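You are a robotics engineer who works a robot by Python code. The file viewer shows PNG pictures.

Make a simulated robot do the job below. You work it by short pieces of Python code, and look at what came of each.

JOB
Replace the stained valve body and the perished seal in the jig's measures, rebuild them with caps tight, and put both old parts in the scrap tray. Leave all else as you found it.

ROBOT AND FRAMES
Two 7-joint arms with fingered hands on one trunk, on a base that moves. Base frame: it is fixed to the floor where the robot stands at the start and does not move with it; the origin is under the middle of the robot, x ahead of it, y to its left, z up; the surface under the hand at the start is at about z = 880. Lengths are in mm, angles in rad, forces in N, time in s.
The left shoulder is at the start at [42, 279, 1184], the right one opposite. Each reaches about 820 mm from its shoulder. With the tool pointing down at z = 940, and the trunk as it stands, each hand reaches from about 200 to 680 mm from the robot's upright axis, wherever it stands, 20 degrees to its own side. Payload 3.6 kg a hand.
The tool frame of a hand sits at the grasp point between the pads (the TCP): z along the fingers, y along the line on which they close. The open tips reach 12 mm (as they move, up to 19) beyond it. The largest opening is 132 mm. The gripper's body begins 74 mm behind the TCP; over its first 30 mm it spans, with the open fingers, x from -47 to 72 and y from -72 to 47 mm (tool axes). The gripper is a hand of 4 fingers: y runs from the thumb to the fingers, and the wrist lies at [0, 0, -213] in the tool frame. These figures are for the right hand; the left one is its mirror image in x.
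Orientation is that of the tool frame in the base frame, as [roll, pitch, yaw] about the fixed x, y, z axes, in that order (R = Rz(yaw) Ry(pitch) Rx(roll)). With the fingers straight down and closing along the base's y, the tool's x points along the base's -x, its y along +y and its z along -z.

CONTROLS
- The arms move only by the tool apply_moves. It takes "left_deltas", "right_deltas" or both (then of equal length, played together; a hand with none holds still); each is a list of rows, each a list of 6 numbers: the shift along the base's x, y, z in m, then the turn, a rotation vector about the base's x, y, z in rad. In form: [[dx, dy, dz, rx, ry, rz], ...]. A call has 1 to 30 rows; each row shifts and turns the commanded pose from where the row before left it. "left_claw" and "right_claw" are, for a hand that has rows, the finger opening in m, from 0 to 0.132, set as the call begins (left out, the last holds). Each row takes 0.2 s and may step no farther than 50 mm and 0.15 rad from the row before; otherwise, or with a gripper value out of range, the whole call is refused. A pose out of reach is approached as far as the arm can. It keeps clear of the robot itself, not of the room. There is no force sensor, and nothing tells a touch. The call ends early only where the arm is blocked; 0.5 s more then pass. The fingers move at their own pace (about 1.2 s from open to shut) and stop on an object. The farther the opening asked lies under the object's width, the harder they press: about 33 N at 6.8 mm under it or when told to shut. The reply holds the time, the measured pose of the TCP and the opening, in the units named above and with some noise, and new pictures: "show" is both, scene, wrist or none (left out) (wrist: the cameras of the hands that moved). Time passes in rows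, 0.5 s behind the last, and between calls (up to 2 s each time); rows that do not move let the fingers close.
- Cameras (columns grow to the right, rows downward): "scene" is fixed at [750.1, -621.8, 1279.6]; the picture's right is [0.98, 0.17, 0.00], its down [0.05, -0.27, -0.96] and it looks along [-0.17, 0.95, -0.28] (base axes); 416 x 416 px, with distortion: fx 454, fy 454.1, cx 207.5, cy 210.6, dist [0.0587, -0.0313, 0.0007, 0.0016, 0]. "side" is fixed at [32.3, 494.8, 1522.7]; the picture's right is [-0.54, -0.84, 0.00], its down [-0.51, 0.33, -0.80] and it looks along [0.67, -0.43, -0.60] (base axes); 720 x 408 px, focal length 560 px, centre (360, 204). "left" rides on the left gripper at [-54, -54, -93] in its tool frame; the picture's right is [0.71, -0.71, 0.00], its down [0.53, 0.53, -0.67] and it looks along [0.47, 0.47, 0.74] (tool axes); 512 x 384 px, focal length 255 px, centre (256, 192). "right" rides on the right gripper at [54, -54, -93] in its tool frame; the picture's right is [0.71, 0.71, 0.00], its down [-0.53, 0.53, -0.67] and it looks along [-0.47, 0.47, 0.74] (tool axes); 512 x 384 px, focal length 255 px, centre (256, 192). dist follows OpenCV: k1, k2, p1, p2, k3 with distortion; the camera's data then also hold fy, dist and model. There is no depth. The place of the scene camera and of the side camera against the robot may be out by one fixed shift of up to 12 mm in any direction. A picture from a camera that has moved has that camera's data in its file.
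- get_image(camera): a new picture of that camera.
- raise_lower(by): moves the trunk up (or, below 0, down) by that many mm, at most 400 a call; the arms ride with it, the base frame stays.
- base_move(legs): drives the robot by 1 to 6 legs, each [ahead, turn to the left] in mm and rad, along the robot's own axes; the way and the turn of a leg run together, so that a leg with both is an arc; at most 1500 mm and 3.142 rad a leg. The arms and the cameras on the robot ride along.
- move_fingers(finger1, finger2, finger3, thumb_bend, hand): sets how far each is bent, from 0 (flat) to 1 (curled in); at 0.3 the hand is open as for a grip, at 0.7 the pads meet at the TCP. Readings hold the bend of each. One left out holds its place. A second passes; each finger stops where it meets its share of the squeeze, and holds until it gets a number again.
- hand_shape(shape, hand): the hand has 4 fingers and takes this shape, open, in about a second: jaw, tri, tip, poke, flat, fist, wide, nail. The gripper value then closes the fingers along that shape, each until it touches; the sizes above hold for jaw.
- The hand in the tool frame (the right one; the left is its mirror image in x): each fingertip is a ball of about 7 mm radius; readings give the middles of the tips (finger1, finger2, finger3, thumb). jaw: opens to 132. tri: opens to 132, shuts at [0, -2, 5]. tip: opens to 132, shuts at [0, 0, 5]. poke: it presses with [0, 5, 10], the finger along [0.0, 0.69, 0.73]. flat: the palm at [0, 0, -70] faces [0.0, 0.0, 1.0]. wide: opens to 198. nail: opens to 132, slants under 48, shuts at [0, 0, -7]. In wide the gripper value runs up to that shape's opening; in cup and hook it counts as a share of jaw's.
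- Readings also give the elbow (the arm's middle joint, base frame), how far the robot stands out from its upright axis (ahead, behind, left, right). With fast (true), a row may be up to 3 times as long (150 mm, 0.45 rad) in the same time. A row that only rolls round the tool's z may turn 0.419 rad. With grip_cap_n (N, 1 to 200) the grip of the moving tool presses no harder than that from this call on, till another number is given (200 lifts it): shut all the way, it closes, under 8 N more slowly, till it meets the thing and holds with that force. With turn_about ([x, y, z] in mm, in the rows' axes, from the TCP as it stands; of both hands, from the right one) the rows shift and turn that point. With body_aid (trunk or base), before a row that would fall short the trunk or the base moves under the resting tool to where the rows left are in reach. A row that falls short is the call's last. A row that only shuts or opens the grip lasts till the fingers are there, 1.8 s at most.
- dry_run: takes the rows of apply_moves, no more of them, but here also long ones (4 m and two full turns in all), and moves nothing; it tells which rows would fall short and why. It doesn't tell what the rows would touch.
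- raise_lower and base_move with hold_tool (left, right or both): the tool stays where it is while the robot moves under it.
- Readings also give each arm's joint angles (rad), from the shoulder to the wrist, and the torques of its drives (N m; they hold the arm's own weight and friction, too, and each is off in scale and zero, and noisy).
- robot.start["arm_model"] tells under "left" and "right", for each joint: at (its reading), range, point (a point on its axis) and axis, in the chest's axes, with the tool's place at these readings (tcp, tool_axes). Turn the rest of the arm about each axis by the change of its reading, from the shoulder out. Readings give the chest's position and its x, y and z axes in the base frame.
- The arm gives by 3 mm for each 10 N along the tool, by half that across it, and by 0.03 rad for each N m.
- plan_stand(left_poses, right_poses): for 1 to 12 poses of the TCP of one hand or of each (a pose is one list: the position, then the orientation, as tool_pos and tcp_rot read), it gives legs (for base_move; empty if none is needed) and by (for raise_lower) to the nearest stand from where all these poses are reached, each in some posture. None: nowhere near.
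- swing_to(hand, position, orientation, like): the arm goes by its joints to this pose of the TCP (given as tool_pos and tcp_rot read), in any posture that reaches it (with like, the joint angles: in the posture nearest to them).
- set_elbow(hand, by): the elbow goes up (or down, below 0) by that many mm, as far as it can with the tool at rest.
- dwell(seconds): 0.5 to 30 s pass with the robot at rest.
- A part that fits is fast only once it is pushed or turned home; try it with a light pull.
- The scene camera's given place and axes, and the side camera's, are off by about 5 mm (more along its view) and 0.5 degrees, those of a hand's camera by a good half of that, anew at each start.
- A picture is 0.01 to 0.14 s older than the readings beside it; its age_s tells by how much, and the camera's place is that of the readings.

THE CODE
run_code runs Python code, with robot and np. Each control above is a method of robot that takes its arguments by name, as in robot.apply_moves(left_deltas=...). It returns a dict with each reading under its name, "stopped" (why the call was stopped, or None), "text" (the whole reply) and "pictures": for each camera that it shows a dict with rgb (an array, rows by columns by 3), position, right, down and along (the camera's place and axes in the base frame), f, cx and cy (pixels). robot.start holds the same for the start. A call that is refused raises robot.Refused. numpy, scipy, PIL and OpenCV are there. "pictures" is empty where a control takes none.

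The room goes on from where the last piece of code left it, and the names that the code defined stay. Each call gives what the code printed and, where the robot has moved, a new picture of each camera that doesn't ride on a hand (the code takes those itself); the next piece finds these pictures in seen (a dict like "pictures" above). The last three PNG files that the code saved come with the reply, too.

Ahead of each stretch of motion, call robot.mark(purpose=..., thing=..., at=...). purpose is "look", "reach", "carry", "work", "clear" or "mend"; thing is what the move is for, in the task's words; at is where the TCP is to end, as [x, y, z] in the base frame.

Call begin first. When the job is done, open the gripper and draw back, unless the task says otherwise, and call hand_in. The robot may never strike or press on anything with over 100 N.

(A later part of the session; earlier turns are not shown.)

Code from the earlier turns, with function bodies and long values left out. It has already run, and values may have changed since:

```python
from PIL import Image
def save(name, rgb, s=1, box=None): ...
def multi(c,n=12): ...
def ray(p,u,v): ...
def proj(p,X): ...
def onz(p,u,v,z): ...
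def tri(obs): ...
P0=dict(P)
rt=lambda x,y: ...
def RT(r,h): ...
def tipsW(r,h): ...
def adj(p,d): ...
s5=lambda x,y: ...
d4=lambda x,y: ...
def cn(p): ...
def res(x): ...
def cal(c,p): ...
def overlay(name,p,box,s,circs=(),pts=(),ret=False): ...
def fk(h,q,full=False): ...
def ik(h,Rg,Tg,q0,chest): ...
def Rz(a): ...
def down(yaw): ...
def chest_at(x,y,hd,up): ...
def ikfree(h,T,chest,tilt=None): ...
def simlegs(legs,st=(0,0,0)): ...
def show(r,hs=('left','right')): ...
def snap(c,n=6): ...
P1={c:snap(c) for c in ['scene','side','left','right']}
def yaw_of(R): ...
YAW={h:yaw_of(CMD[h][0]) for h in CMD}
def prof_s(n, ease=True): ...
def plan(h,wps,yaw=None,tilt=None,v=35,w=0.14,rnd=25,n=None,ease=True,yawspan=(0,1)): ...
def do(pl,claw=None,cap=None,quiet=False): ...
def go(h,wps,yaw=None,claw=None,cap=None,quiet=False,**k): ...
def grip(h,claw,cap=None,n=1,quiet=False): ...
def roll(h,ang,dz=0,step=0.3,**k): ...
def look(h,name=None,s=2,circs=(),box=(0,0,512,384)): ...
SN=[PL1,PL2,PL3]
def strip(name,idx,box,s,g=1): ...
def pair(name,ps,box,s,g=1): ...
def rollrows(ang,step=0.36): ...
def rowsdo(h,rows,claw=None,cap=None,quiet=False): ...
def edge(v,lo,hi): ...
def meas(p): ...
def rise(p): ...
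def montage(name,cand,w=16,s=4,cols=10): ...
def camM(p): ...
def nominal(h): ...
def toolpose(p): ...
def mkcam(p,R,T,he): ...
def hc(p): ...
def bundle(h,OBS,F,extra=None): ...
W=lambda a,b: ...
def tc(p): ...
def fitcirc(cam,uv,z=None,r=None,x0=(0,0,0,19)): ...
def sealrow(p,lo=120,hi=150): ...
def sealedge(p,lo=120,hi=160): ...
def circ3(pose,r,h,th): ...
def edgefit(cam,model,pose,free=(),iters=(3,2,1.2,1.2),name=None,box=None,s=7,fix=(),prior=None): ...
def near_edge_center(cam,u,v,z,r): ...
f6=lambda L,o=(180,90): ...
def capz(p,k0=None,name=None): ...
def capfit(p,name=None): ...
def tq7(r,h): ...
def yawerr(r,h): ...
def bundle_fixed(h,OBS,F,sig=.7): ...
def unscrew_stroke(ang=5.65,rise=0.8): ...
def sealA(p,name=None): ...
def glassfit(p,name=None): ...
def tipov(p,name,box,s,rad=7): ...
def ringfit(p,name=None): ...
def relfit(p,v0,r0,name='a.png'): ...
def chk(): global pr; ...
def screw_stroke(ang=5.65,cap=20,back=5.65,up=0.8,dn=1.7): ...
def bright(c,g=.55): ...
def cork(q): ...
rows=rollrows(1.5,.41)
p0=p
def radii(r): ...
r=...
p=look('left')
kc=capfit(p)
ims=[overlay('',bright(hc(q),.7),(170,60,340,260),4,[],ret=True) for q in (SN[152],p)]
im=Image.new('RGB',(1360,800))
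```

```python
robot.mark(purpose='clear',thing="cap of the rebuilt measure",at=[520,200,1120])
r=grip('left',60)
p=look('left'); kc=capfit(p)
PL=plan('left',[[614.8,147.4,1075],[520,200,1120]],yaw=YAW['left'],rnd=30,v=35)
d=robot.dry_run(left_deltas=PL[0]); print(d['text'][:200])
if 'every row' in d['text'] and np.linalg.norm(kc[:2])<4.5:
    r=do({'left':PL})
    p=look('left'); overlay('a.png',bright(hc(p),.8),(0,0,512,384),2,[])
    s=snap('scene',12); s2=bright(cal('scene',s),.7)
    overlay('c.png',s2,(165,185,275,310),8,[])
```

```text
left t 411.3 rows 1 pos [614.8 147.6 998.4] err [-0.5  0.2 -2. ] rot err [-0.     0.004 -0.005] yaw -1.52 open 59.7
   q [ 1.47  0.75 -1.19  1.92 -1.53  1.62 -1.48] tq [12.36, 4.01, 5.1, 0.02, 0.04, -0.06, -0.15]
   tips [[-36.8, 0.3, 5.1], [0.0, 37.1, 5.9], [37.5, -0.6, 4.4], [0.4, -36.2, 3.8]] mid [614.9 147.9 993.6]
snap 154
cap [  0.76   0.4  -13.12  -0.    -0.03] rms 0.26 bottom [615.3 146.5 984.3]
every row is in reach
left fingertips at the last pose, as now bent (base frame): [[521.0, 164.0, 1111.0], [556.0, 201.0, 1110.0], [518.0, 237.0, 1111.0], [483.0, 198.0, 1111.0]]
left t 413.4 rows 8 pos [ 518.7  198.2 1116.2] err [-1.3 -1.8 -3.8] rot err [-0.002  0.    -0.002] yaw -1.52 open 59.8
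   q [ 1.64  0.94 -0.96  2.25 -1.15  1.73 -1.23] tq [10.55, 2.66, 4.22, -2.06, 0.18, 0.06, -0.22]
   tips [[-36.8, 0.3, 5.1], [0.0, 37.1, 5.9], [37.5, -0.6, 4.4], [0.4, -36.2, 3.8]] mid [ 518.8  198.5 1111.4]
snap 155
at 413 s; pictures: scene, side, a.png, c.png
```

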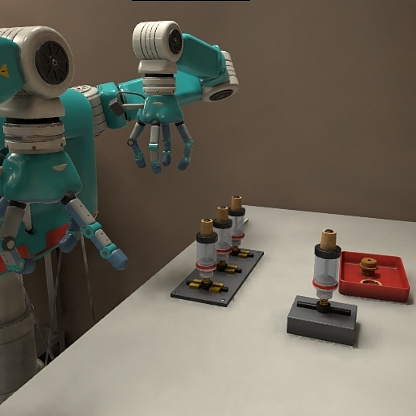

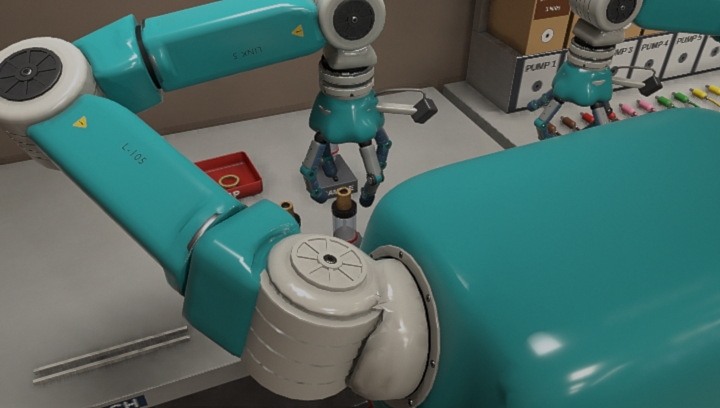

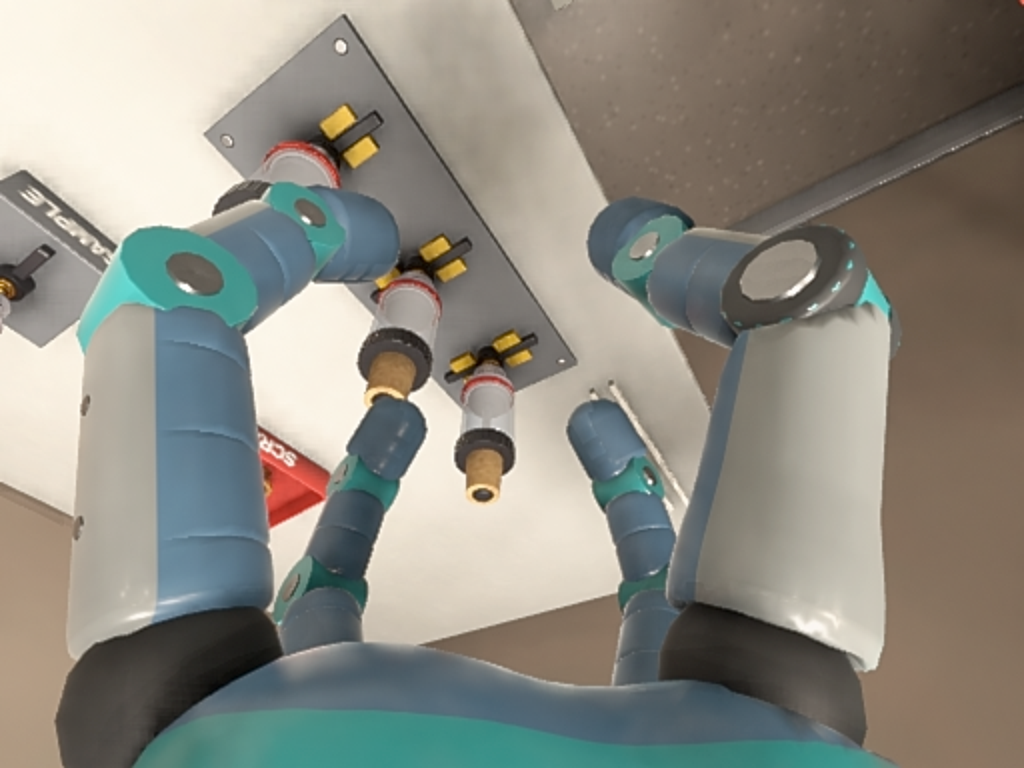

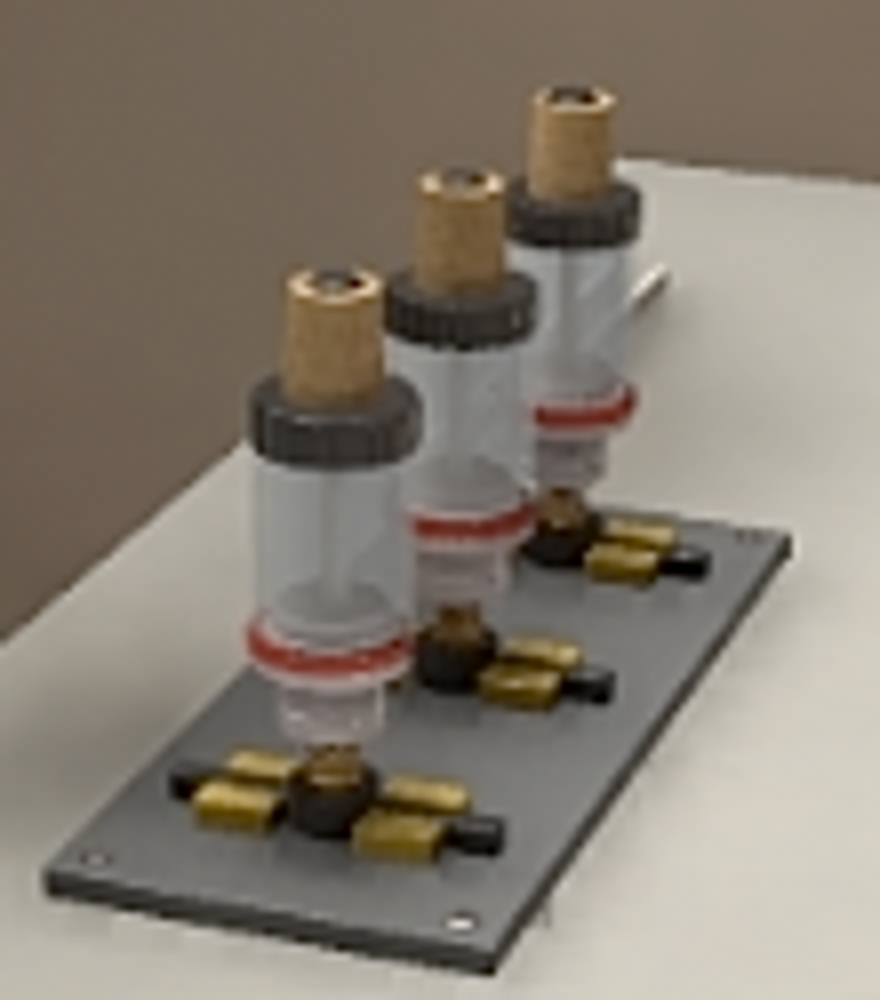

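```python
def getim(P,c):
    q=P[c] if c in P else P
    return q
s=snap('scene',16); sd=snap('side',12)
try: s0=P1['scene']
except Exception as e: print(type(P1),type(P0)); s0=P0['scene']
print(list(P0.keys()) if isinstance(P0,dict) else type(P0))
ims=[overlay('',bright(q,.75),(165,185,275,310),6,[],ret=True) for q in (P0['scene'],s)]
im=Image.new('RGB',(1320,750)); im.paste(ims[0],(0,0)); im.paste(ims[1],(660,0)); im.save('a.png')
ims=[overlay('',bright(q,.75),(275,215,416,355),5,[],ret=True) for q in (P0['scene'],s)]
im=Image.new('RGB',(1410,700)); im.paste(ims[0],(0,0)); im.paste(ims[1],(705,0)); im.save('b.png')
ims=[overlay('',q,(0,0,720,408),1.4,[],ret=True) for q in (P0['side'],sd)]
im=Image.new('RGB',(1008,1142)); im.paste(ims[0],(0,0)); im.paste(ims[1],(0,571)); im.save('c.png')
```

```text
['scene', 'side', 'left', 'right']
at 413 s; pictures: a.png, b.png, c.png
```

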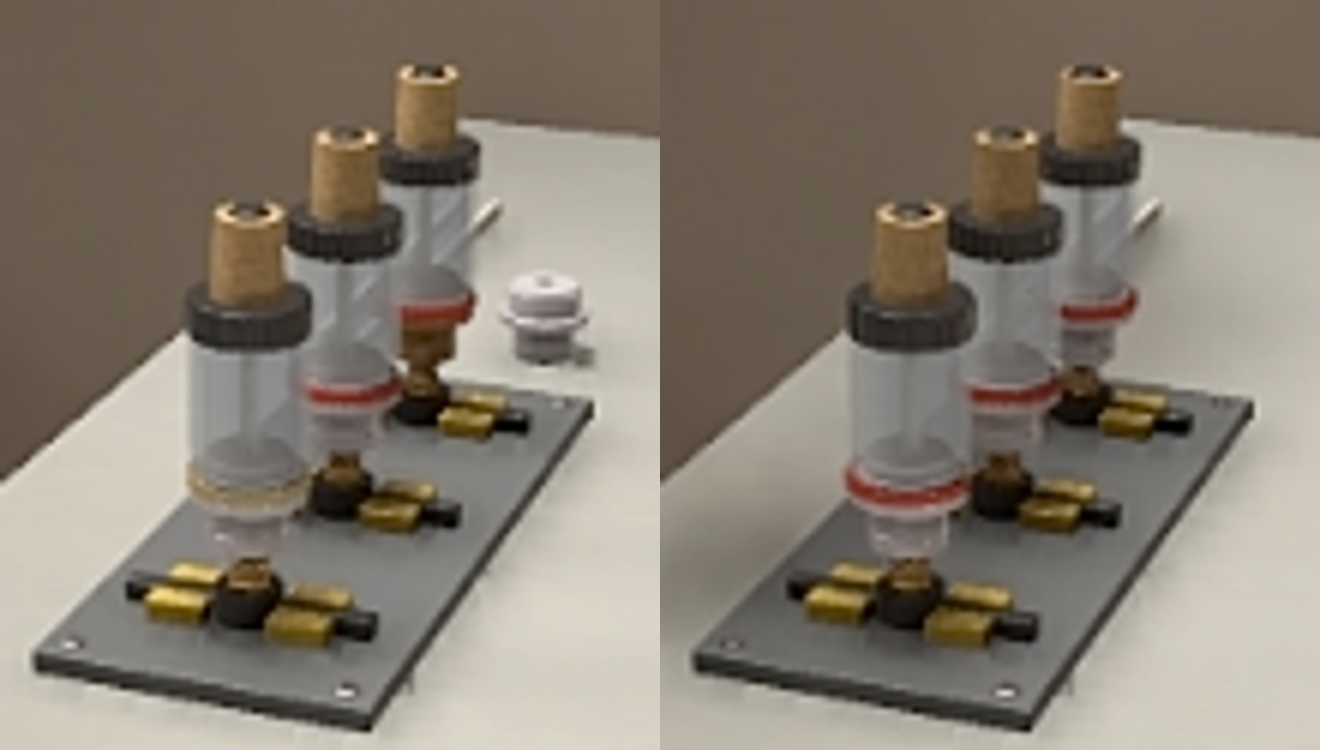

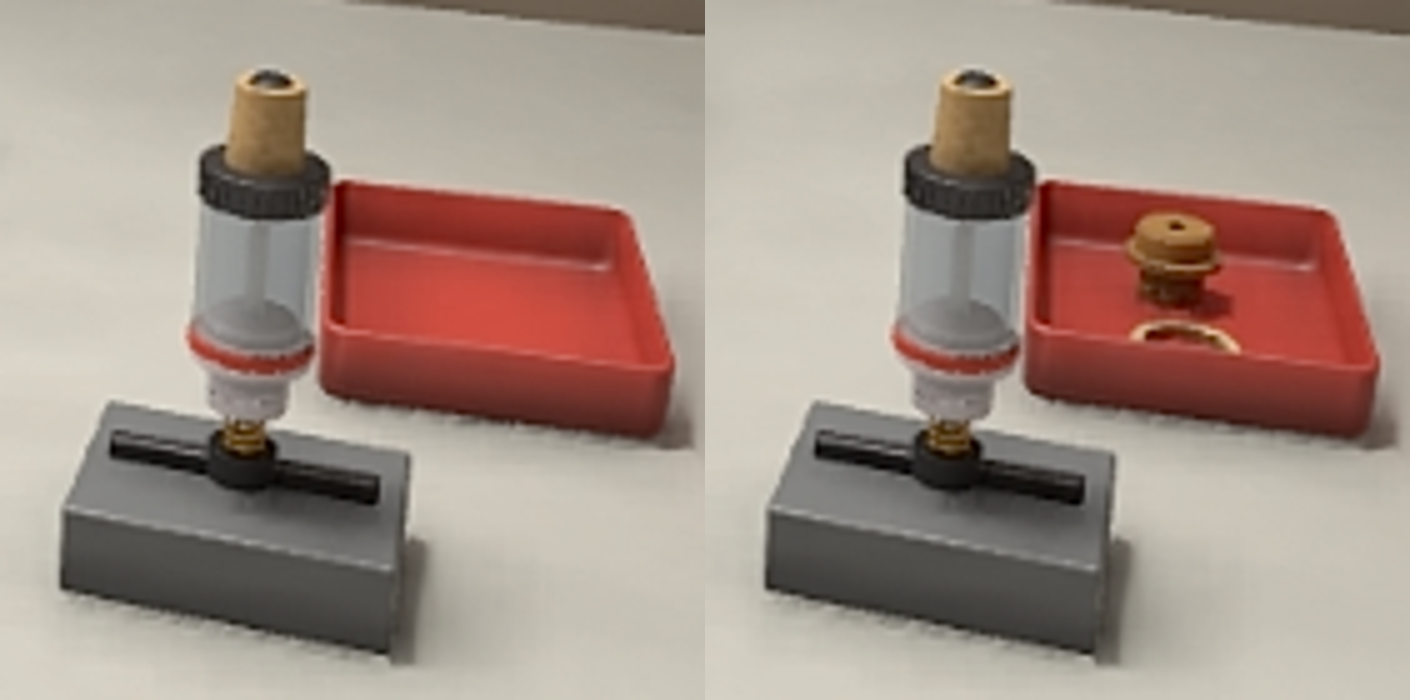

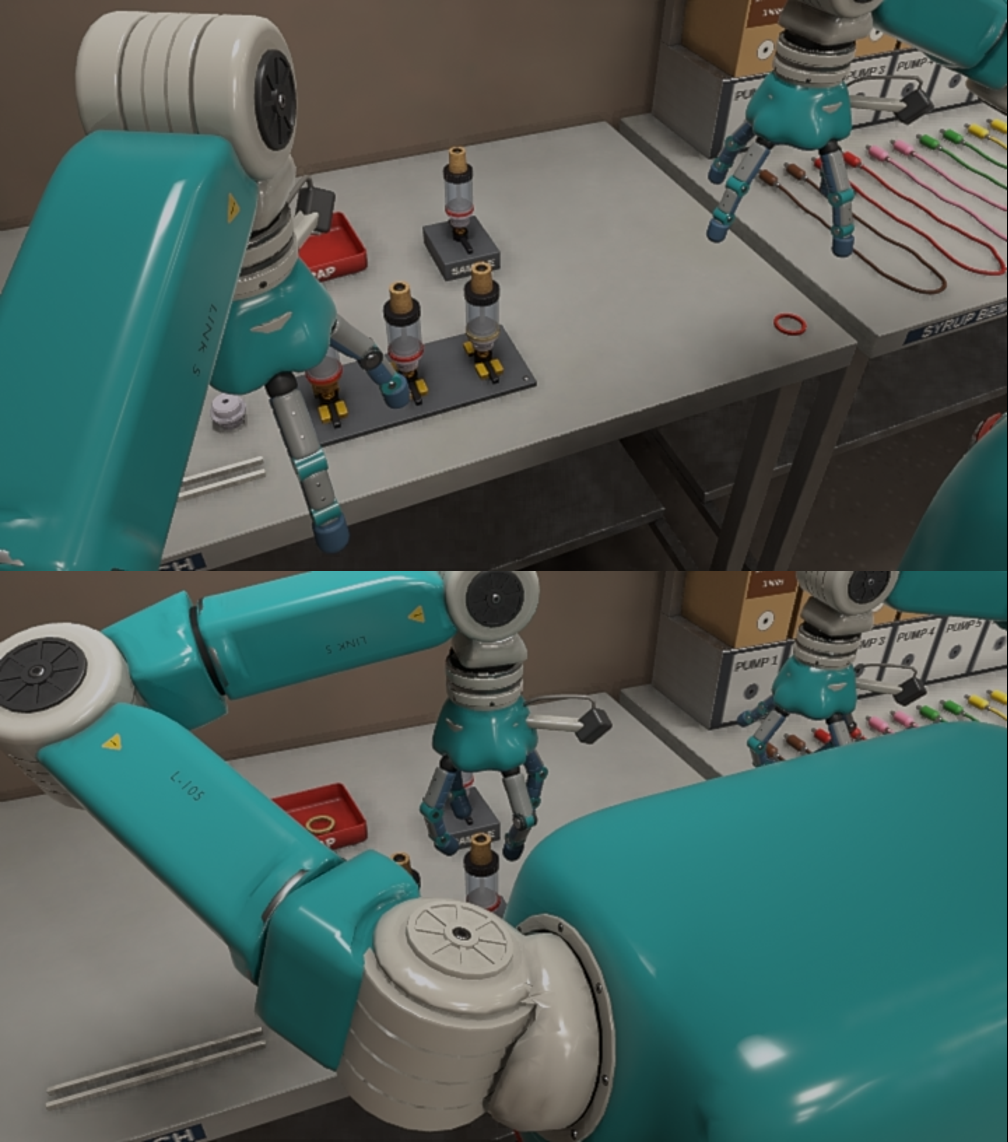

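Request:
hand_in()

```text
Handed in.
```

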